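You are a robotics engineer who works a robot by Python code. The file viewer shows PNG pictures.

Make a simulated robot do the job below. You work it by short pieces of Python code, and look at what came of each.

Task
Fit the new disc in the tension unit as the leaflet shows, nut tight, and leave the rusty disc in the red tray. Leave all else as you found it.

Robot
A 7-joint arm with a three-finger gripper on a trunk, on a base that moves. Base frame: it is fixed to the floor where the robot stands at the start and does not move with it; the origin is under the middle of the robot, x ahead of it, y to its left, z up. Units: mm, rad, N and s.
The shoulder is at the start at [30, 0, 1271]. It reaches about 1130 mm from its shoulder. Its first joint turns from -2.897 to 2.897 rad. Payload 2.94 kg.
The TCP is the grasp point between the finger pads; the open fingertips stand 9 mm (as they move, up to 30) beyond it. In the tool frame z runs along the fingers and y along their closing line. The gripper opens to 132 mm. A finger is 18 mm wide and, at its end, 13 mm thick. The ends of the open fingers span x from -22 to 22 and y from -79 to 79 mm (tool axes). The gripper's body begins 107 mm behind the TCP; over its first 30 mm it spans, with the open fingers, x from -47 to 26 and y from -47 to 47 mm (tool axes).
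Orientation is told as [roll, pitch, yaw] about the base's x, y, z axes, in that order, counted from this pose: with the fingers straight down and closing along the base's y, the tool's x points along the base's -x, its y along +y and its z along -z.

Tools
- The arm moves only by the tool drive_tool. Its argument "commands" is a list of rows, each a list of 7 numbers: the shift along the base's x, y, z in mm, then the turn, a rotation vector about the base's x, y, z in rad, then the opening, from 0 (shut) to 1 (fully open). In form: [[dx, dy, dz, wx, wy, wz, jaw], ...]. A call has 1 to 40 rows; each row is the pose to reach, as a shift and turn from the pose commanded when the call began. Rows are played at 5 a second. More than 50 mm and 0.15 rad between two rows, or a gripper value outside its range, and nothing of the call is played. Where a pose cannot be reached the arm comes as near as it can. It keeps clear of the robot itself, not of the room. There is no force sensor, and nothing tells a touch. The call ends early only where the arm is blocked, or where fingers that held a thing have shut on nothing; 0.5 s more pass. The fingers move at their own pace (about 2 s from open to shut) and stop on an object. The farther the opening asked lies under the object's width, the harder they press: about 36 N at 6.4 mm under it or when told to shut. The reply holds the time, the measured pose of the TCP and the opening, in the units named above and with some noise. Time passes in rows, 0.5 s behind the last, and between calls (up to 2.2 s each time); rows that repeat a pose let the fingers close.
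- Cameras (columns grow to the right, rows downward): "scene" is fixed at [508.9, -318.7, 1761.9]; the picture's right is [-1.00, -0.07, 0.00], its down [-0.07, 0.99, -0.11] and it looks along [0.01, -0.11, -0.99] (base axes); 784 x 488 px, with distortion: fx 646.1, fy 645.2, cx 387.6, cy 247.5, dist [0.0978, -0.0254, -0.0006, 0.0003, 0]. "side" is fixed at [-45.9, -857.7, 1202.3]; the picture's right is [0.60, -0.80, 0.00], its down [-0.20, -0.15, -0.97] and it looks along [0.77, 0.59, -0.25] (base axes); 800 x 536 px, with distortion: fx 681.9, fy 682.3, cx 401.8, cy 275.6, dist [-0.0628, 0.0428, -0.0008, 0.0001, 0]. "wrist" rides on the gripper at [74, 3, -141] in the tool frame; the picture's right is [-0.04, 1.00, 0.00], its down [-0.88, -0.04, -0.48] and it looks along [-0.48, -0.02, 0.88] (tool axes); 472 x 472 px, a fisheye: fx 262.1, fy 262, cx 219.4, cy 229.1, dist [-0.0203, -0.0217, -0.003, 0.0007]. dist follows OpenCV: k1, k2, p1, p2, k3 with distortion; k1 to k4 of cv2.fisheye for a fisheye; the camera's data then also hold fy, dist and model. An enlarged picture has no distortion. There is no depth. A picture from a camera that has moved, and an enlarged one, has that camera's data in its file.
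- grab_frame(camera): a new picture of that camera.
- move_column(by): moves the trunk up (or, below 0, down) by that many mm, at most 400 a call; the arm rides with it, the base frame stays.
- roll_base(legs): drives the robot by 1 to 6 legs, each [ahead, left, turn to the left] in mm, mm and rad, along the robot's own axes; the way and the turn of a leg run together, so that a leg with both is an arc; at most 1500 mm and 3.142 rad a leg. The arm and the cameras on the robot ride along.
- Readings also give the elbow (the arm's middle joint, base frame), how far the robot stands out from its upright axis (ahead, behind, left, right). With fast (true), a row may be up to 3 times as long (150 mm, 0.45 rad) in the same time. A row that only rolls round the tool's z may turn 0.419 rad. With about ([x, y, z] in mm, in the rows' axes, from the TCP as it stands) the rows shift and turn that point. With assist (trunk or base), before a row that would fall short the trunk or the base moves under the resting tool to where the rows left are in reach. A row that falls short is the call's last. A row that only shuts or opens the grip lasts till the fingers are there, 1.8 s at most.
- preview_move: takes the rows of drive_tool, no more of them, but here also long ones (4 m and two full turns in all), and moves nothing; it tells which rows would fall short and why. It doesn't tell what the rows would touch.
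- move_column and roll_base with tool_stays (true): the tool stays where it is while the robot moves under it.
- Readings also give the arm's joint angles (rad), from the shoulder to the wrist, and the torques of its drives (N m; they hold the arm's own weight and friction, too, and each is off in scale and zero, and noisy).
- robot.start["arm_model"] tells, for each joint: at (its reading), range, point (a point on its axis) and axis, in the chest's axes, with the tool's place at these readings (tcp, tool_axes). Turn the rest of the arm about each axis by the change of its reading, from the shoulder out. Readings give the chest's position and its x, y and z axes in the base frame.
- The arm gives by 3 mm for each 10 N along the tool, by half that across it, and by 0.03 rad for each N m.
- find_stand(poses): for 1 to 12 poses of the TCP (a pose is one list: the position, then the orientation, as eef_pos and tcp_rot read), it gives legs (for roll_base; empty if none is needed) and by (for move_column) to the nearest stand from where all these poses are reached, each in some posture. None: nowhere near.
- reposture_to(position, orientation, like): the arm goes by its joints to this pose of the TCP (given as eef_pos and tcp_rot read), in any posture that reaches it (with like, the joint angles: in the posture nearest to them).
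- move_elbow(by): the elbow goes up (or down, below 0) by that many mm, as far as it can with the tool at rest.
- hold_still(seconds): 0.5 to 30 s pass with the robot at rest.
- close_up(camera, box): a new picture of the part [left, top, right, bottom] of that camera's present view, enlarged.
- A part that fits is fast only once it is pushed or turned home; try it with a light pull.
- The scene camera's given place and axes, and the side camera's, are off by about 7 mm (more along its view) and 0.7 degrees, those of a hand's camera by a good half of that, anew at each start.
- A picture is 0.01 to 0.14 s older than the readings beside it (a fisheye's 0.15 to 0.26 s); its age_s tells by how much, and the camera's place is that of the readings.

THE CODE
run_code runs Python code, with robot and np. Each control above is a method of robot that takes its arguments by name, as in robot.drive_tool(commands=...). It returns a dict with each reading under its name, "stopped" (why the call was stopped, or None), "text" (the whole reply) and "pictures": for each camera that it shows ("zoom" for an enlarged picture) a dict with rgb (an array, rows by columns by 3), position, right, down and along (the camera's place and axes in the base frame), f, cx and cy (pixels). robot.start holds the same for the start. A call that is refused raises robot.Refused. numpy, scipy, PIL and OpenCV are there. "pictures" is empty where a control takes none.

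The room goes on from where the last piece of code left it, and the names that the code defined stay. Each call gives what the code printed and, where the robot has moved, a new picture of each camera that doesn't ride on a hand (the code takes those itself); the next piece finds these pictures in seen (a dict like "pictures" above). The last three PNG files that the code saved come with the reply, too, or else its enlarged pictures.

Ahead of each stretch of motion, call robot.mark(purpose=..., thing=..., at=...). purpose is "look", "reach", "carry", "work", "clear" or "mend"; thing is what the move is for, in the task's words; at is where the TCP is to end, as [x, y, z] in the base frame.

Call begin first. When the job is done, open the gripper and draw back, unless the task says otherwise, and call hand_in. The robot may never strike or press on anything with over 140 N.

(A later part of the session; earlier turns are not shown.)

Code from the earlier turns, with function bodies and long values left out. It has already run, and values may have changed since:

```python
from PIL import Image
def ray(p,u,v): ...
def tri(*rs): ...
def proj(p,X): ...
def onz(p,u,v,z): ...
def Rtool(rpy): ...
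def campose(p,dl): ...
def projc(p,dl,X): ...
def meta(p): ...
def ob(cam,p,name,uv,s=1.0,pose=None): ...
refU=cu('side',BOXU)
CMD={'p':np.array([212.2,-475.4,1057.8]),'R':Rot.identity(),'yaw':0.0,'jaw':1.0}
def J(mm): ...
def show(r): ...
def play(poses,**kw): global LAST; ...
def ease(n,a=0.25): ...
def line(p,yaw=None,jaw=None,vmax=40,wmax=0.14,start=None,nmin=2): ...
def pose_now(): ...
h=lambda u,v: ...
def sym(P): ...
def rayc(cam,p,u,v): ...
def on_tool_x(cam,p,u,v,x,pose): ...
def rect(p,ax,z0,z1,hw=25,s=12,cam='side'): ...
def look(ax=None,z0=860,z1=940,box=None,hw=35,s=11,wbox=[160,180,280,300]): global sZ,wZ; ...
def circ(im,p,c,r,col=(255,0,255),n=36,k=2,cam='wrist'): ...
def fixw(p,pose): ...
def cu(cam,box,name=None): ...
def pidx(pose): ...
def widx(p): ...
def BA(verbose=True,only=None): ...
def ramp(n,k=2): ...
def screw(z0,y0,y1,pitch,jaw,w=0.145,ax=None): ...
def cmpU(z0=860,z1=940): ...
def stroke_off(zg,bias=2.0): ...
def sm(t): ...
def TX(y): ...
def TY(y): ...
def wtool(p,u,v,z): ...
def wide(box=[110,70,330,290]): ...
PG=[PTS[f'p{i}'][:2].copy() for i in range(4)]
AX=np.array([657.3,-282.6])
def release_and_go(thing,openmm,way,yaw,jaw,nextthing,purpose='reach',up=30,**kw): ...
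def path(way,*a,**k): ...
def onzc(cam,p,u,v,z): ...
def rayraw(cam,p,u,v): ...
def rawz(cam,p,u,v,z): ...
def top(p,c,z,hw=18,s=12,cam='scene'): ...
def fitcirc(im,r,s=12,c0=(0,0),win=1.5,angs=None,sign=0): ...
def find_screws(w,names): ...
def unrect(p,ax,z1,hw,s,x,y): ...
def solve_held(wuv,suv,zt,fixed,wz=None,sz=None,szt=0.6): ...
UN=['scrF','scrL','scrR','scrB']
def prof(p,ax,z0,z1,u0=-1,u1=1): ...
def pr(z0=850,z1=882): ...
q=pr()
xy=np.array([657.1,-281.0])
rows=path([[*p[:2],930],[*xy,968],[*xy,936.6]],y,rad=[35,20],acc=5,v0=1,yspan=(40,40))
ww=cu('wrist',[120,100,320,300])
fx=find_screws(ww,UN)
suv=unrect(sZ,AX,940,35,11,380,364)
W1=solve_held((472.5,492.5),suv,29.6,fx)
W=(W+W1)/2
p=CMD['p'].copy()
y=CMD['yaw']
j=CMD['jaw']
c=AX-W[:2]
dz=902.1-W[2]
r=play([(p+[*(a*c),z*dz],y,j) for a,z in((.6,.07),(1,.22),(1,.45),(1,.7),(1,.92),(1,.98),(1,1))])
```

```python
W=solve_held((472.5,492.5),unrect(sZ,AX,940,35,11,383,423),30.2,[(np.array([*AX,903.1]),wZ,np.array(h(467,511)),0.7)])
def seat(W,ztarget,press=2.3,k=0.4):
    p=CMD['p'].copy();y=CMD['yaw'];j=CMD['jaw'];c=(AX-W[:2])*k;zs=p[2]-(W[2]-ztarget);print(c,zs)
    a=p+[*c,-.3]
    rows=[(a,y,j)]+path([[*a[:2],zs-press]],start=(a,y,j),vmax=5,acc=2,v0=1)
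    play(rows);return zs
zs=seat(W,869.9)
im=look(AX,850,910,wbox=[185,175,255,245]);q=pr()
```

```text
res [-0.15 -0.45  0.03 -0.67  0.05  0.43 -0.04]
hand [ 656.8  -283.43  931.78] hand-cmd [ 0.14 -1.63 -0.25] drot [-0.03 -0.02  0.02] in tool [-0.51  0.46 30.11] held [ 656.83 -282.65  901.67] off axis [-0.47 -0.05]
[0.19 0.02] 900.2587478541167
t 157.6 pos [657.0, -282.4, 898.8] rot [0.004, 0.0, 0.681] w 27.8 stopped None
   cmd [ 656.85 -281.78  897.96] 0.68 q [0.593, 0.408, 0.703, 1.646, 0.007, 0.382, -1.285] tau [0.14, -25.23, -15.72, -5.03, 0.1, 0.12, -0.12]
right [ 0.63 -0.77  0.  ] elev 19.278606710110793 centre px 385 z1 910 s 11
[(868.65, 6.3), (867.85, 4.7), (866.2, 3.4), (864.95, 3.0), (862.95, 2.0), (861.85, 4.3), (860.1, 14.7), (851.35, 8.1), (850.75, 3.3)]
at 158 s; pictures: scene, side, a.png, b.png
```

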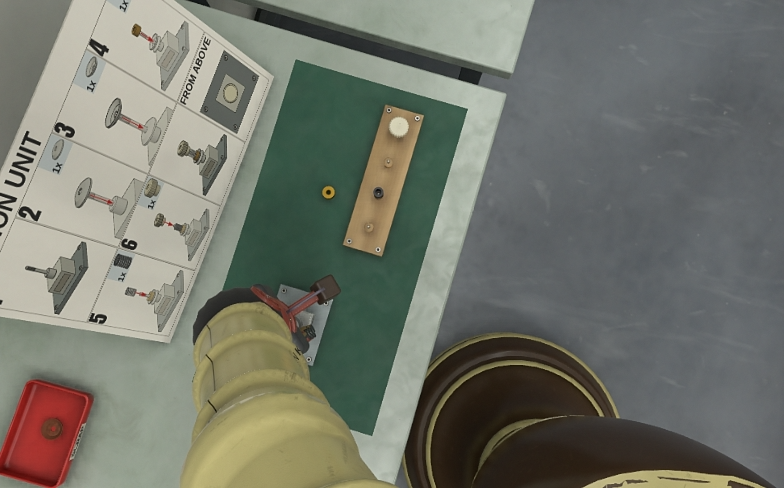

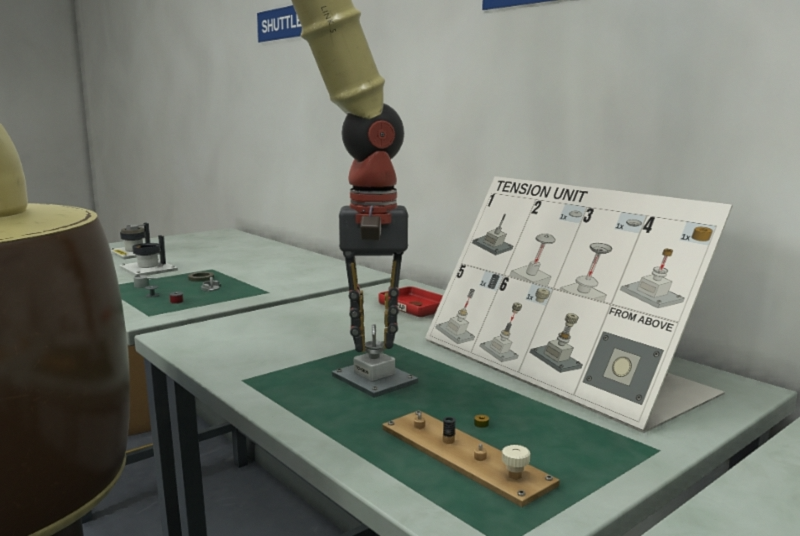

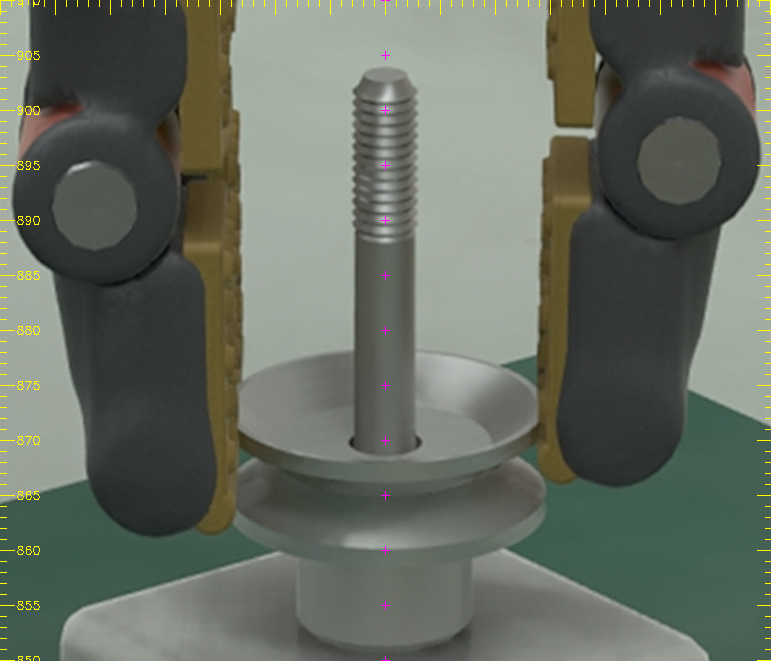

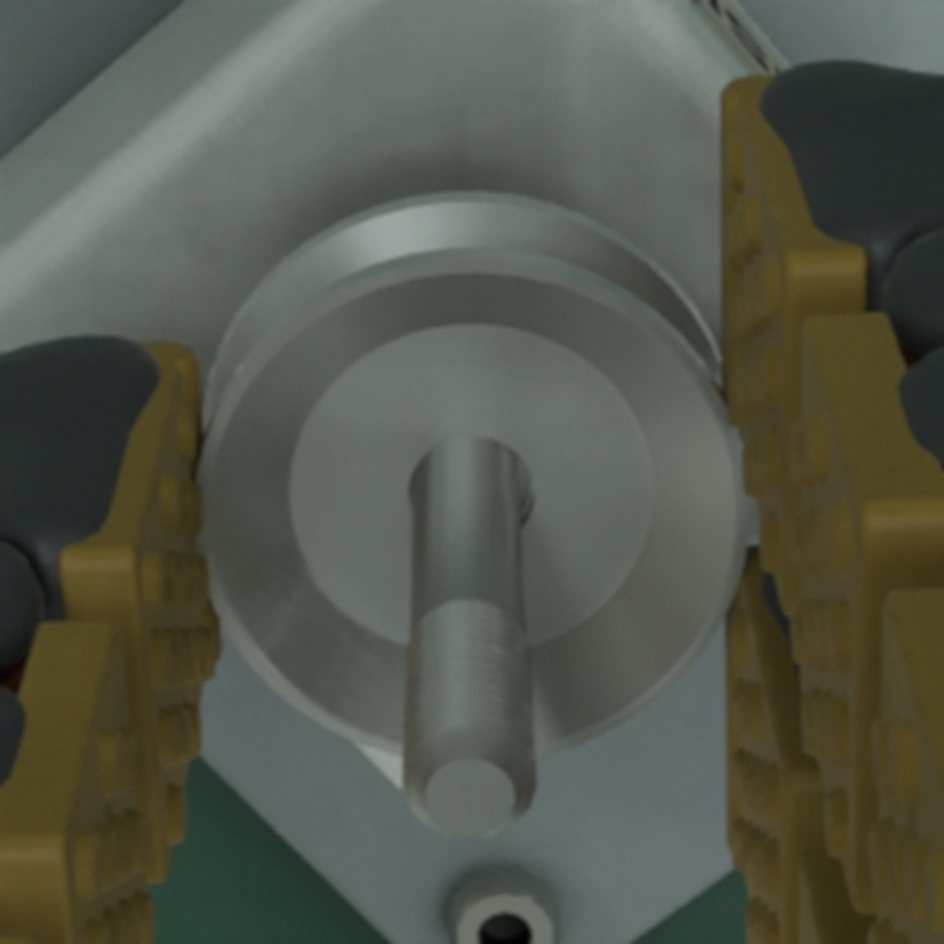

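```python
r=play([(np.array([*CMD['p'][:2],zs-0.9]),CMD['yaw'],CMD['jaw'])])
y=0.6;SPC=np.array([624.8,-478.4]);xy=SPC-0.75*TY(y)+0.4*TX(y)+[0.4,1.0]
r=release_and_go('new disc',39,[[*CMD['p'][:2],968],[*xy,915],[*xy,854.4]],y,J(29),'spacer',rad=[22,30],up=45)
im=look(SPC,810,870)
q=pr();Image.fromarray(np.hstack([rect(refU,AX,848,882,18,16),rect(q,AX,848,882,18,16)])).save('c.png')
```

```text
t 157.9 pos [656.9, -282.4, 898.8] rot [0.002, 0.0, 0.681] w 27.8 stopped None
   cmd [ 656.85 -281.78  899.36] 0.68 q [0.593, 0.408, 0.703, 1.648, 0.005, 0.382, -1.285] tau [-0.47, -26.17, -18.24, -5.88, -0.22, 0.05, -0.02]
t 158.9 pos [657.3, -282.5, 898.0] rot [0.005, 0.0, 0.681] w 38.6 stopped None
   cmd [ 656.85 -281.78  899.36] 0.68 q [0.592, 0.41, 0.703, 1.646, 0.005, 0.384, -1.283] tau [0.27, -27.96, -19.1, -6.68, -0.09, 0.08, -0.07]
18
t 162.7 pos [623.7, -479.3, 854.1] rot [0.007, 0.0, 0.601] w 27.7 stopped None
   cmd [ 625.29 -478.24  854.4 ] 0.6 q [0.89, 0.693, 0.6, 1.33, 0.002, 0.518, -1.497] tau [-0.63, -34.17, -19.64, -7.99, -0.08, 0.13, -0.19]
right [ 0.49 -0.87  0.  ] elev 24.862308629664025 centre px 385 z1 870 s 11
[(868.8, 4.8), (868.1, 13.4), (866.4, 3.3), (865.15, 2.5), (863.2, 2.6), (861.85, 2.3), (861.15, 2.7), (860.65, 2.7), (860.25, 11.4), (851.3, 9.4)]
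right [ 0.63 -0.77  0.  ] elev 20.111970005168935 centre px 288 z1 882 s 16
right [ 0.63 -0.77  0.  ] elev 20.111970005168935 centre px 288 z1 882 s 16
at 163 s; pictures: scene, side, a.png, b.png, c.png
```

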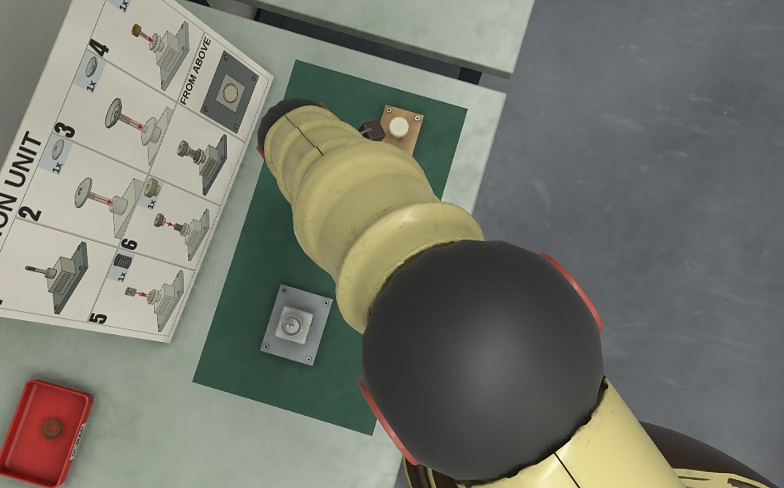

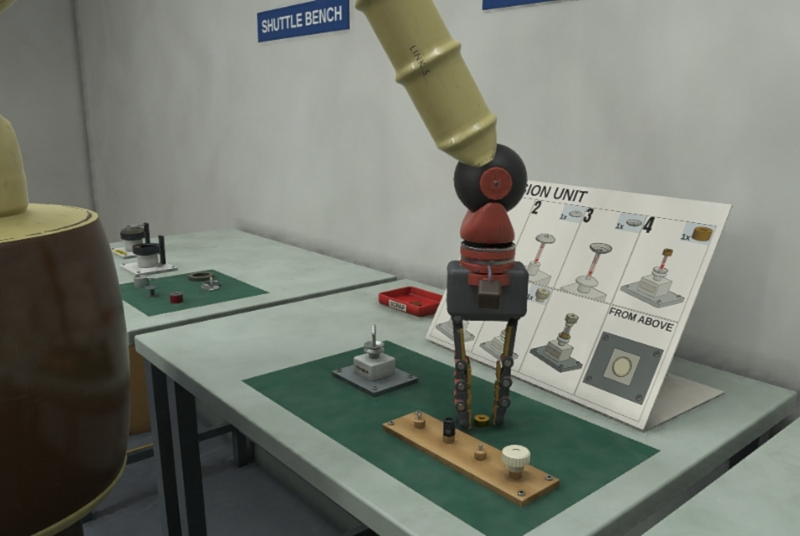

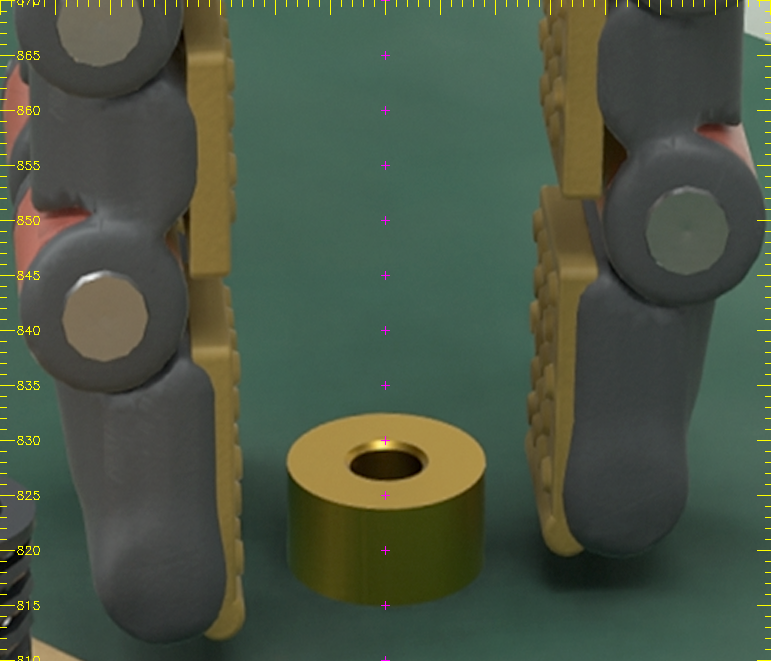

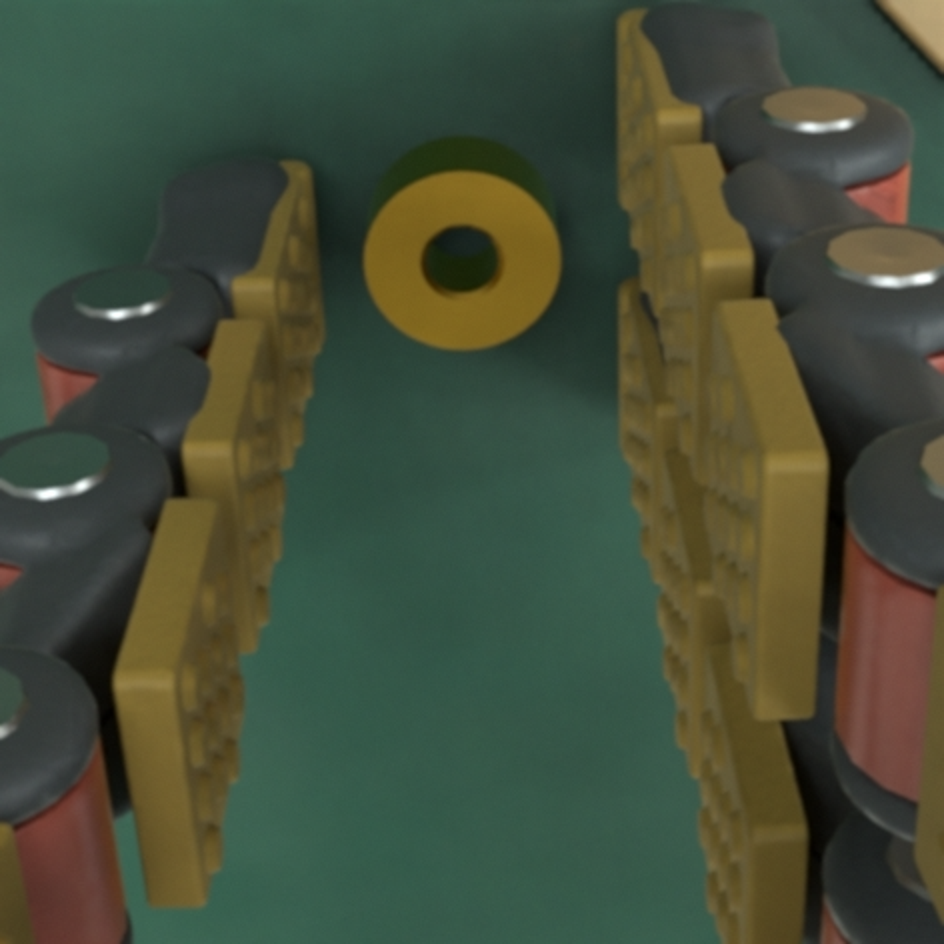

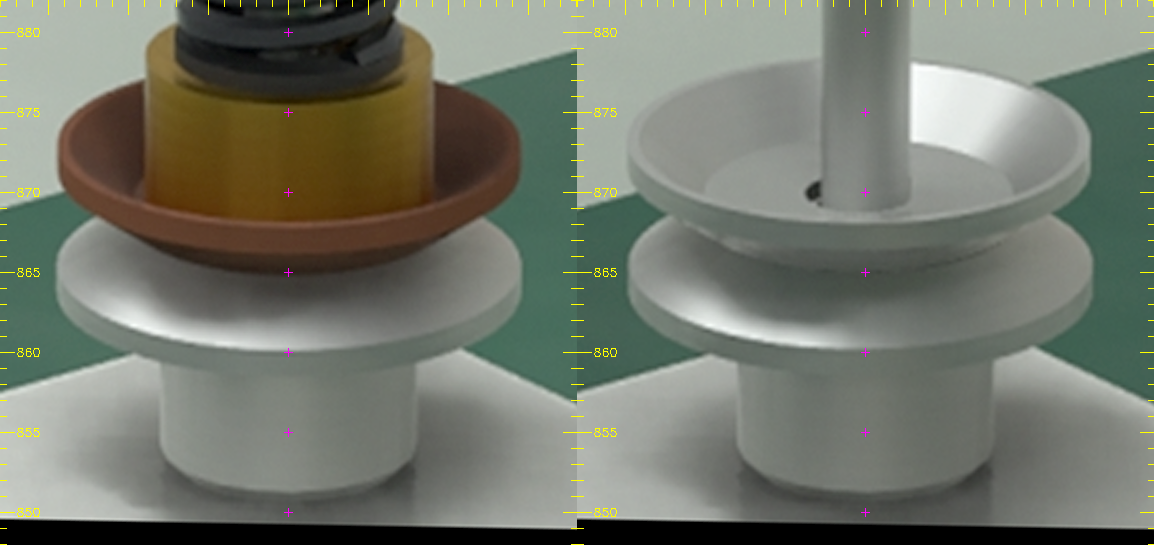

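```python
p=CMD['p'].copy();y=CMD['yaw'];j=J(10)
r=play([(p,y,j)]);assert 15<r['gripper_width']<19
y=0.68;xy=np.array([656.8,-281.9])
robot.mark(purpose='carry',thing='spacer',at=[*map(float,xy),904.5])
rows=path([[*p[:2],920],[*xy,972],[*xy,940.3]],y,rad=[40,20],acc=5,v0=1.5,yspan=(30,40));print(len(rows))
r=play(rows)
im=look(AX,880,940,wbox=[185,175,255,245])
```

```text
t 163.6 pos [623.6, -479.6, 854.2] rot [0.007, 0.0, 0.601] w 16.9 stopped None
   cmd [ 625.29 -478.24  854.4 ] 0.6 q [0.89, 0.695, 0.599, 1.328, 0.002, 0.52, -1.497] tau [0.03, -33.51, -20.39, -8.43, 0.03, 0.09, -0.18]
20
t 167.8 pos [657.0, -284.4, 939.3] rot [0.008, 0.002, 0.675] w 16.9 stopped None
   cmd [ 656.8 -281.9  940.3] 0.68 q [0.595, 0.332, 0.682, 1.679, 0.005, 0.452, -1.279] tau [-0.17, -25.99, -19.25, -7.47, -0.02, 0.11, -0.07]
right [ 0.63 -0.77  0.  ] elev 17.58641857450759 centre px 385 z1 940 s 11
at 168 s; pictures: scene, side, a.png, b.png
```

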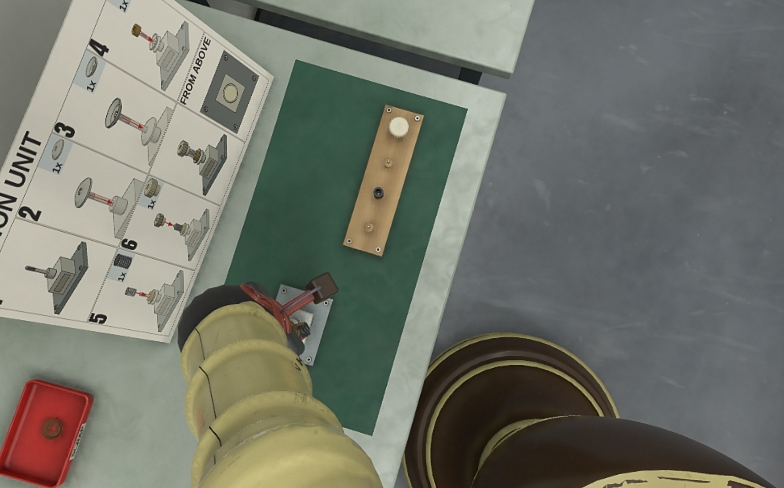

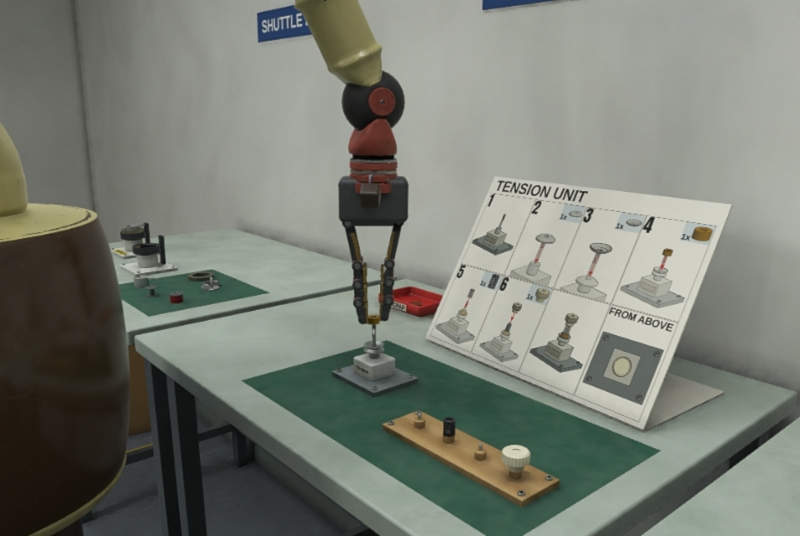

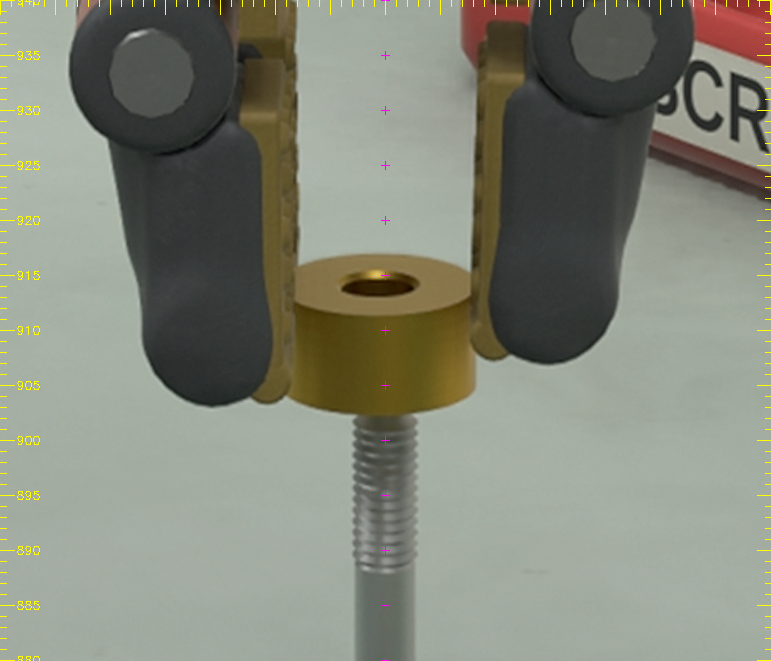

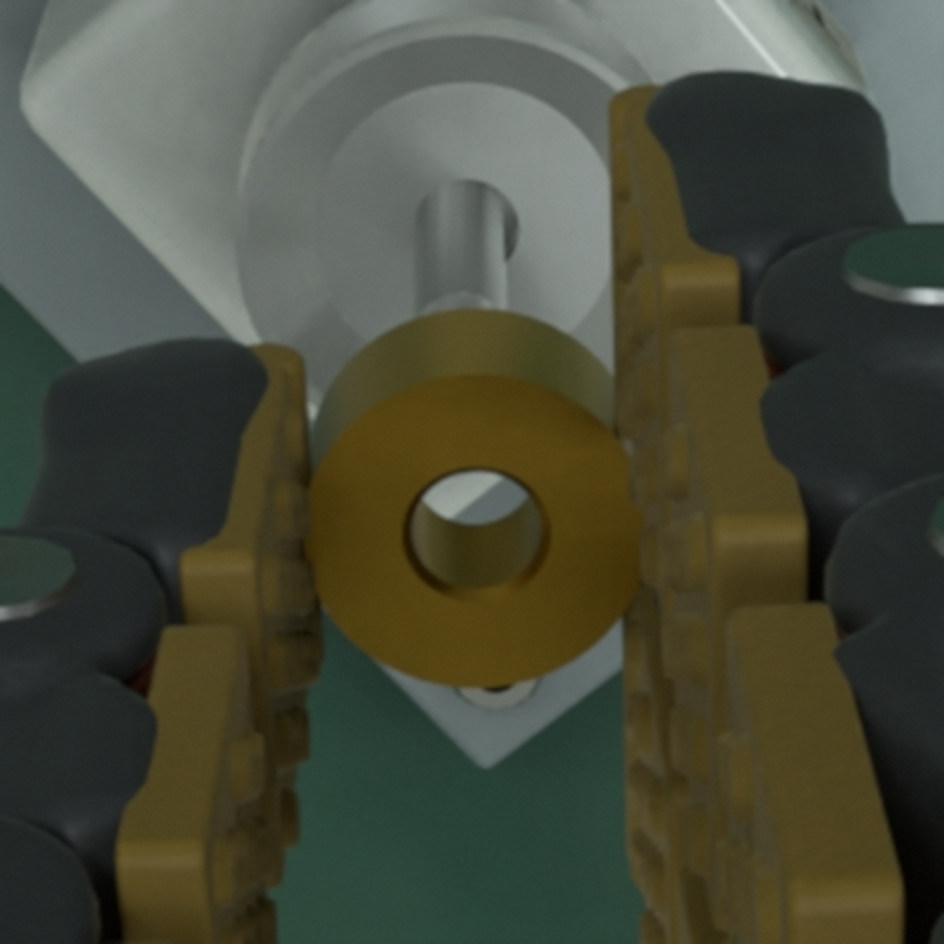

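```python
ww=cu('wrist',[120,100,320,300]);fx=find_screws(ww,UN)
suv=unrect(sZ,AX,940,35,11,380.5,283.5)
W1=solve_held((477.5,533),suv,25.8,fx)
W=solve_held((477.5,533),suv,25.8,[(np.array([*AX,869.9]),wZ,np.array(h(460.5,222)),1.5)])
W=(W+W1)/2
p=CMD['p'].copy();y=CMD['yaw'];j=CMD['jaw'];c=AX-W[:2]-0.15*TY(y);dz=906-W[2];print(c,dz)
assert np.linalg.norm(c)<2
r=play([(p+[*(a*c),z*dz],y,j) for a,z in((.6,.03),(1,.12),(1,.28),(1,.5),(1,.74),(1,.92),(1,.985),(1,1))])
im=look(AX,880,940,wbox=[185,175,255,245])
```

```text
scrF [-2.6 -2.3] 111
   scrL [-2.5 -3.3] 112
   scrR [-1.3 -2.4] 70
   scrB [-3.4 -7.7] 0
res [ 1.85 -0.3  -0.07 -0.44 -0.41  0.54 -0.51  0.93  0.81 -0.87  0.18]
hand [ 657.17 -283.28  940.93] hand-cmd [ 0.37 -1.38  0.63] drot [ 0.98  0.34 -2.79] in tool [-1.37  0.68 26.91] held [ 657.63 -281.74  914.02] off axis [0.33 0.86]
res [ 0.01  0.04 -0.    0.06 -0.   -0.07  0.08]
hand [ 657.68 -282.95  939.75] hand-cmd [ 0.88 -1.05 -0.55] drot [ 0.01 -0.06  0.  ] in tool [-0.85  0.72 25.81] held [ 657.73 -281.73  913.95] off axis [0.43 0.87]
[-0.29 -0.98] -7.987591406407091
t 169.4 pos [656.2, -283.6, 931.6] rot [0.007, -0.001, 0.674] w 16.9 stopped None
   cmd [ 656.51 -282.88  932.31] 0.68 q [0.597, 0.344, 0.689, 1.674, 0.01, 0.438, -1.286] tau [1.27, -25.17, -18.28, -6.17, -0.18, 0.52, -0.28]
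right [ 0.63 -0.77  0.  ] elev 17.58641857450759 centre px 385 z1 940 s 11
at 169 s; pictures: scene, side, a.png, b.png
```

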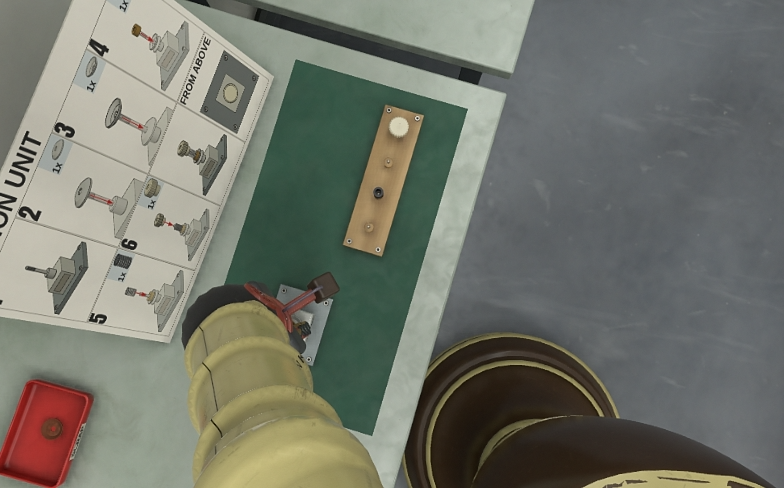

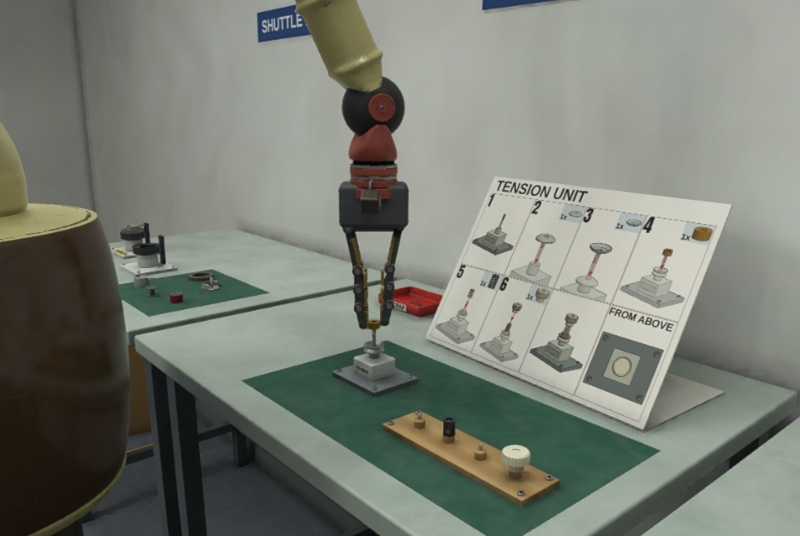

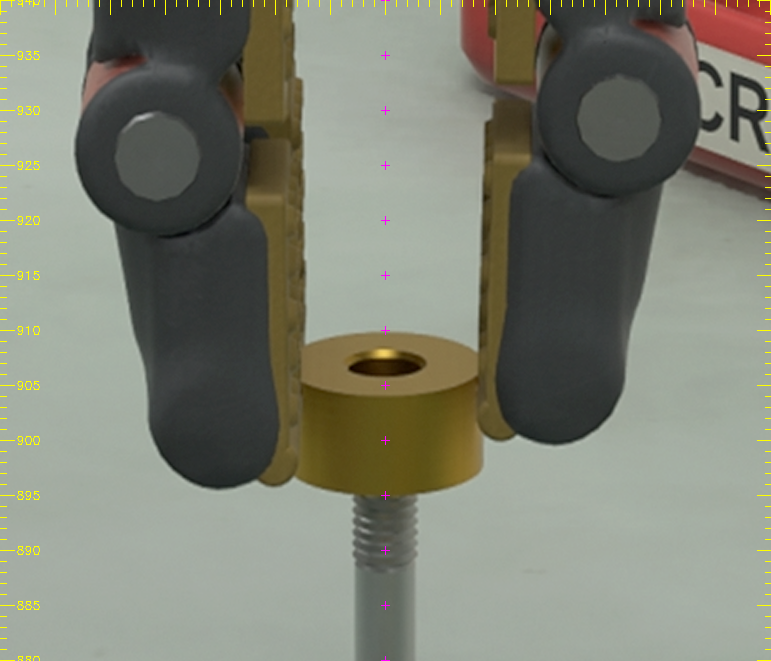

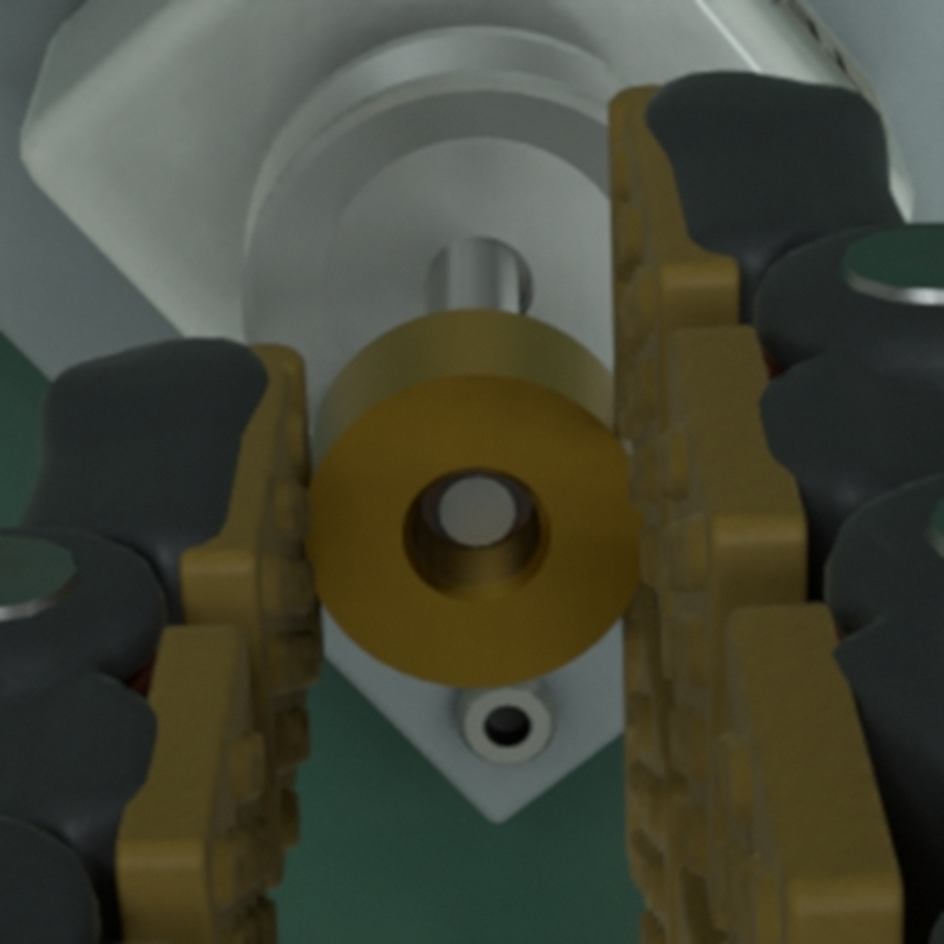

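```python
p=CMD['p'].copy();y=CMD['yaw'];j=CMD['jaw'];a=p+[0.55,0.3,-.3];zs=905.1
r=play([(a,y,j)]+path([[*a[:2],zs-2.0]],start=(a,y,j),vmax=4.5,acc=2,v0=1))
im=look(AX,850,910,wbox=[185,175,255,245]);q=pr()
```

```text
t 171.9 pos [656.8, -284.5, 904.2] rot [0.008, 0.0, 0.677] w 16.9 stopped None
   cmd [ 657.06 -282.58  903.1 ] 0.68 q [0.595, 0.396, 0.709, 1.642, 0.007, 0.398, -1.279] tau [0.22, -25.27, -18.37, -6.71, -0.14, 0.1, -0.09]
right [ 0.63 -0.77  0.  ] elev 19.278606710110793 centre px 385 z1 910 s 11
[(877.2, 2.6), (875.3, 3.7), (868.15, 15.4), (867.7, 3.8), (866.05, 2.2), (864.9, 3.9), (863.35, 2.0), (861.75, 3.3), (861.05, 2.2), (860.05, 12.7), (851.35, 8.1), (850.8, 2.3)]
at 172 s; pictures: scene, side, a.png, b.png
```

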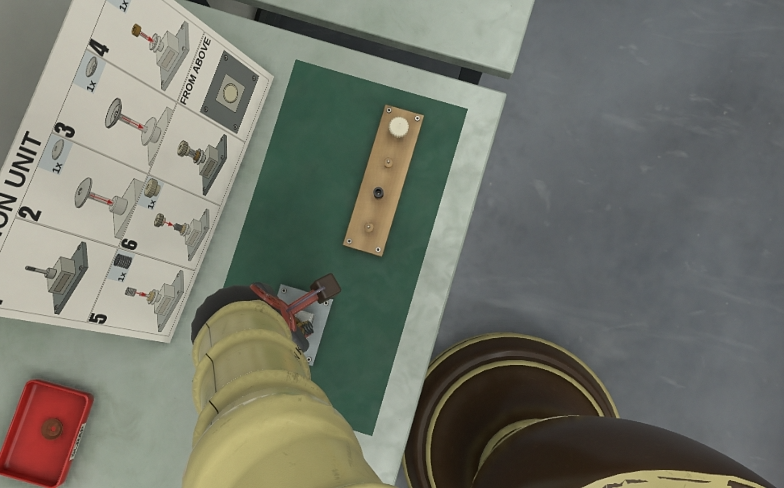

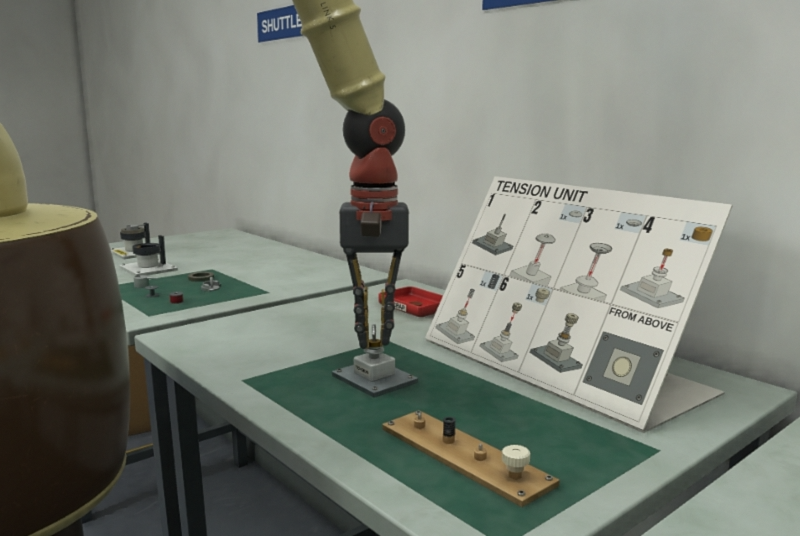

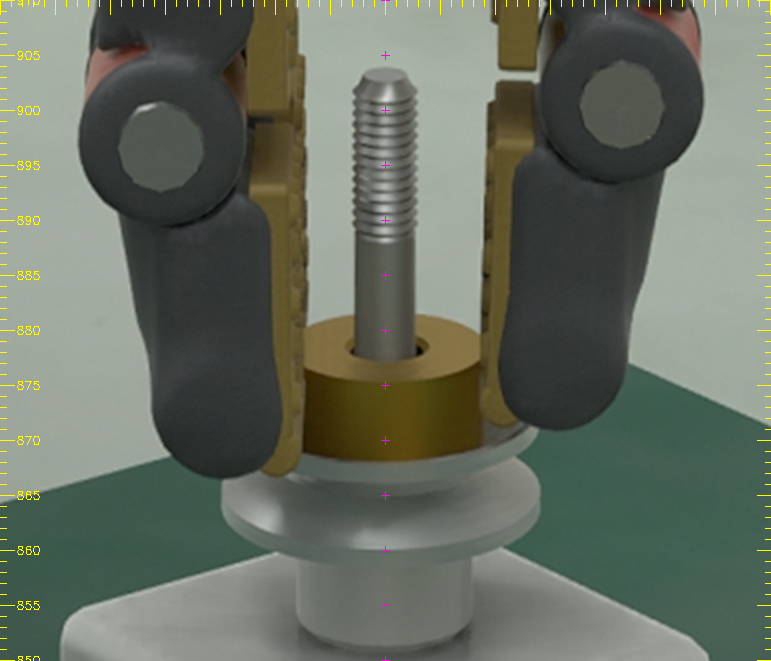

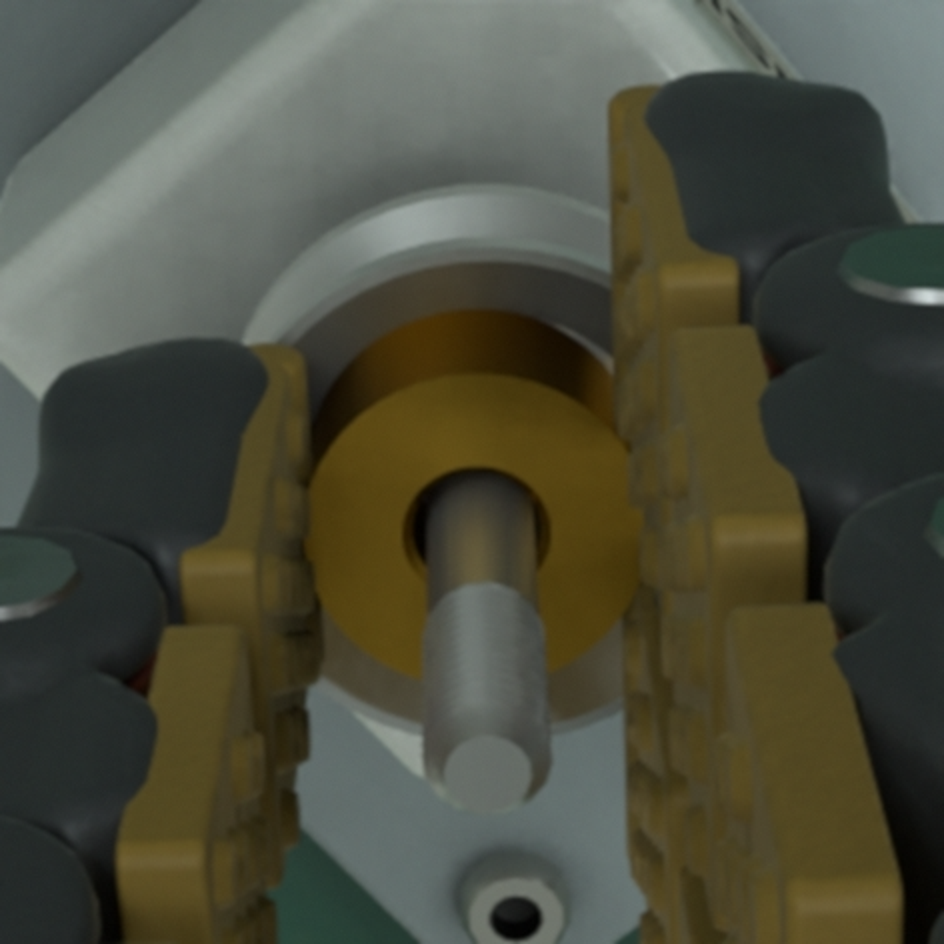

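```python
r=play([(np.array([*CMD['p'][:2],zs-0.3]),CMD['yaw'],CMD['jaw'])])
y=0.62;SPR=np.array([550.6,-478.5]);xy=SPR-0.9*TY(y)+0.5*TX(y)+[0.4,1.4]
r=release_and_go('spacer',25,[[*CMD['p'][:2],965],[*xy,925],[*xy,874.0]],y,J(25),'spring',rad=[22,25],up=42)
im=look(SPR,825,885)
q=pr();Image.fromarray(np.hstack([rect(refU,AX,848,886,18,14),rect(q,AX,848,886,18,14)])).save('c.png')
```

```text
t 172.3 pos [656.7, -284.5, 904.2] rot [0.008, 0.0, 0.677] w 16.9 stopped None
   cmd [ 657.06 -282.58  904.8 ] 0.68 q [0.595, 0.396, 0.709, 1.642, 0.007, 0.398, -1.279] tau [-0.47, -27.26, -18.82, -6.27, -0.12, 0.16, -0.12]
t 173.3 pos [656.7, -284.6, 904.5] rot [0.01, 0.0, 0.677] w 24.8 stopped None
   cmd [ 657.06 -282.58  904.8 ] 0.68 q [0.595, 0.396, 0.707, 1.642, 0.007, 0.4, -1.281] tau [-0.4, -27.34, -18.33, -6.1, -0.04, 0.14, -0.1]
18
t 177.0 pos [550.2, -479.8, 874.0] rot [0.005, 0.001, 0.615] w 24.8 stopped None
   cmd [ 551.12 -478.12  874.  ] 0.62 q [0.991, 0.569, 0.654, 1.454, 0.0, 0.466, -1.611] tau [-0.87, -31.12, -19.9, -7.52, -0.06, 0.06, -0.06]
right [ 0.54 -0.84  0.  ] elev 25.815985074250754 centre px 385 z1 885 s 11
[(877.35, 3.7), (875.45, 7.8), (868.4, 9.7), (868.0, 8.2), (866.4, 2.2), (861.65, 5.9), (861.0, 4.0), (860.65, 3.5), (860.15, 15.4), (851.3, 11.1)]
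right [ 0.63 -0.77  0.  ] elev 20.001357820998777 centre px 252 z1 886 s 14
right [ 0.63 -0.77  0.  ] elev 20.001357820998777 centre px 252 z1 886 s 14
at 177 s; pictures: scene, side, a.png, b.png, c.png
```

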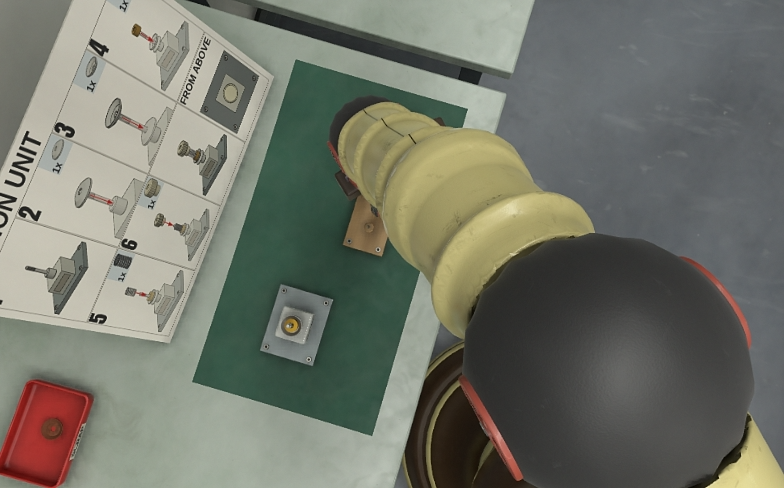

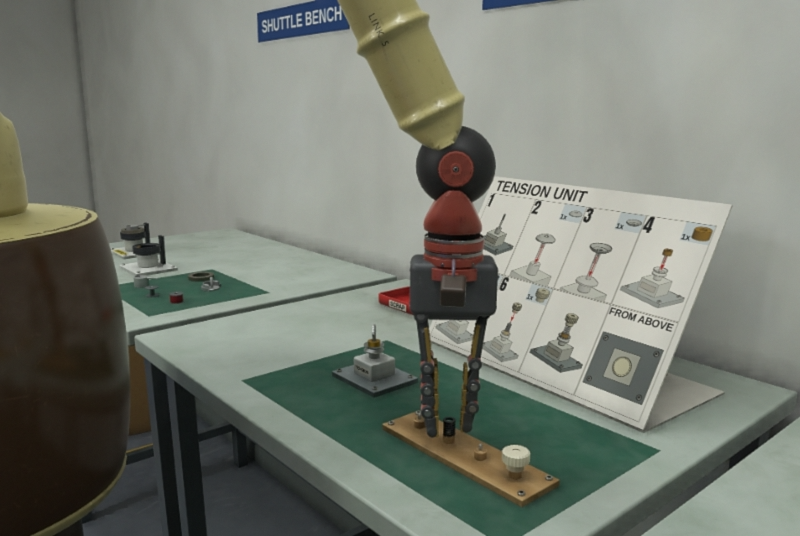

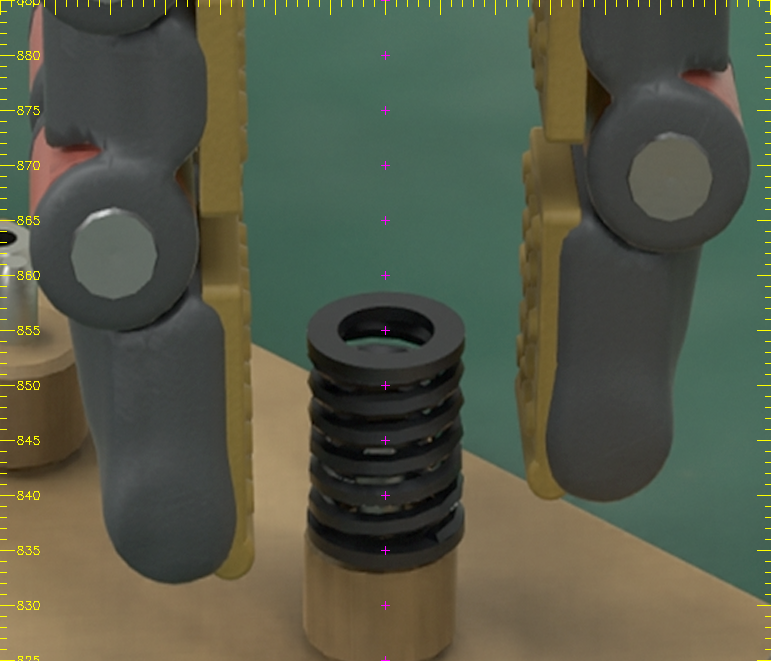

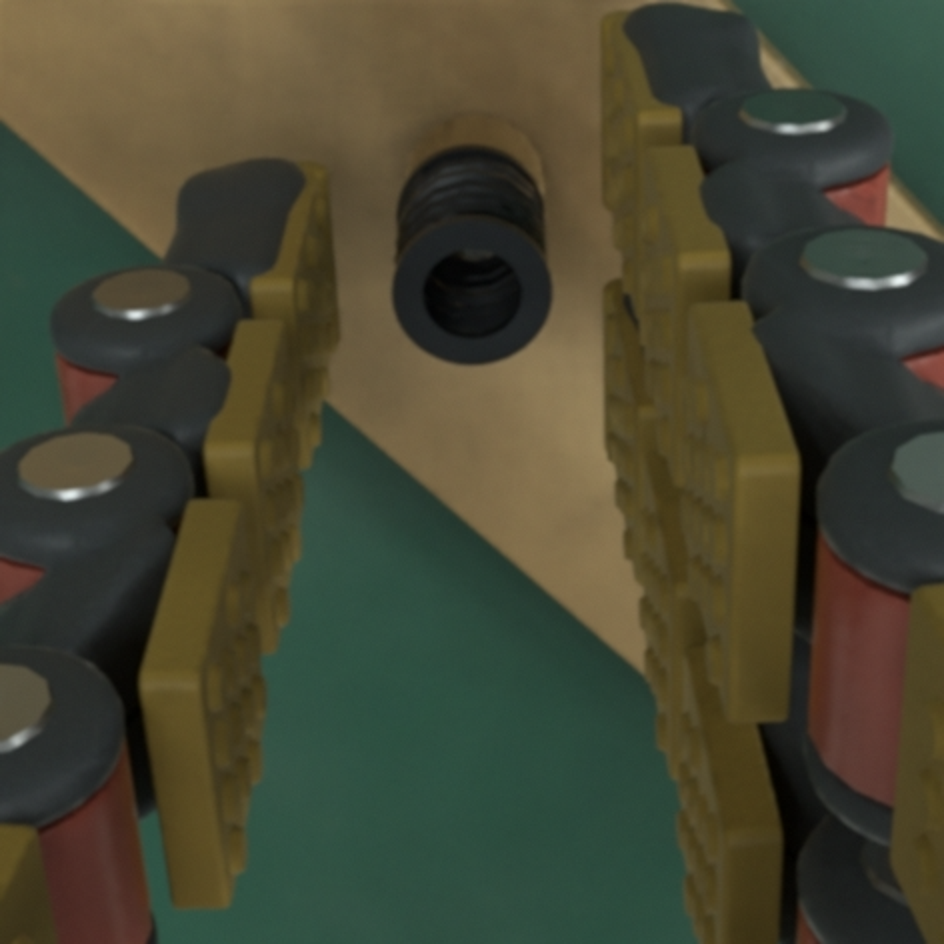

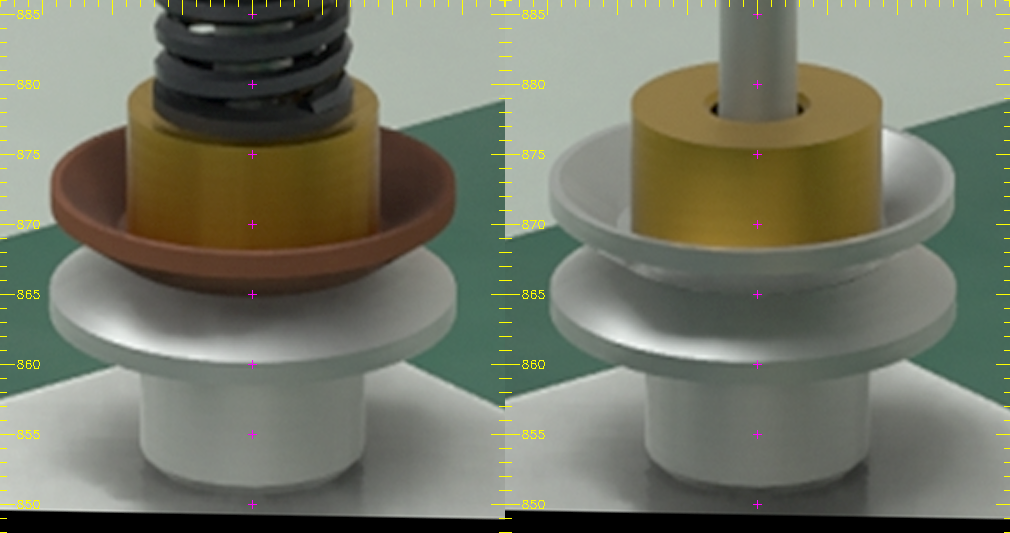

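```python
p=CMD['p'].copy();y=CMD['yaw'];j=J(7)
r=play([(p,y,j)]);assert 11<r['gripper_width']<15
y=0.68;xy=np.array([656.9,-282.4])
robot.mark(purpose='carry',thing='spring',at=[*map(float,xy),915.0])
rows=path([[*p[:2],935],[*xy,974],[*xy,942.6]],y,rad=[38,20],acc=5,v0=1.5,yspan=(30,40));print(len(rows))
r=play(rows)
im=look(AX,880,940,wbox=[185,175,255,245])
```

```text
t 178.6 pos [550.1, -478.1, 874.8] rot [0.009, 0.002, 0.615] w 12.5 stopped None
   cmd [ 551.12 -478.12  874.  ] 0.62 q [0.99, 0.572, 0.653, 1.45, -0.002, 0.471, -1.607] tau [0.49, -32.0, -19.07, -7.62, 0.04, -0.02, -0.04]
20
t 183.0 pos [656.5, -283.3, 941.0] rot [0.001, 0.003, 0.679] w 12.5 stopped None
   cmd [ 656.9 -282.4  942.6] 0.68 q [0.593, 0.321, 0.691, 1.677, -0.003, 0.45, -1.276] tau [-1.2, -25.67, -19.63, -7.69, -0.11, 0.23, -0.06]
right [ 0.63 -0.77  0.  ] elev 17.58641857450759 centre px 385 z1 940 s 11
at 183 s; pictures: scene, side, a.png, b.png
```

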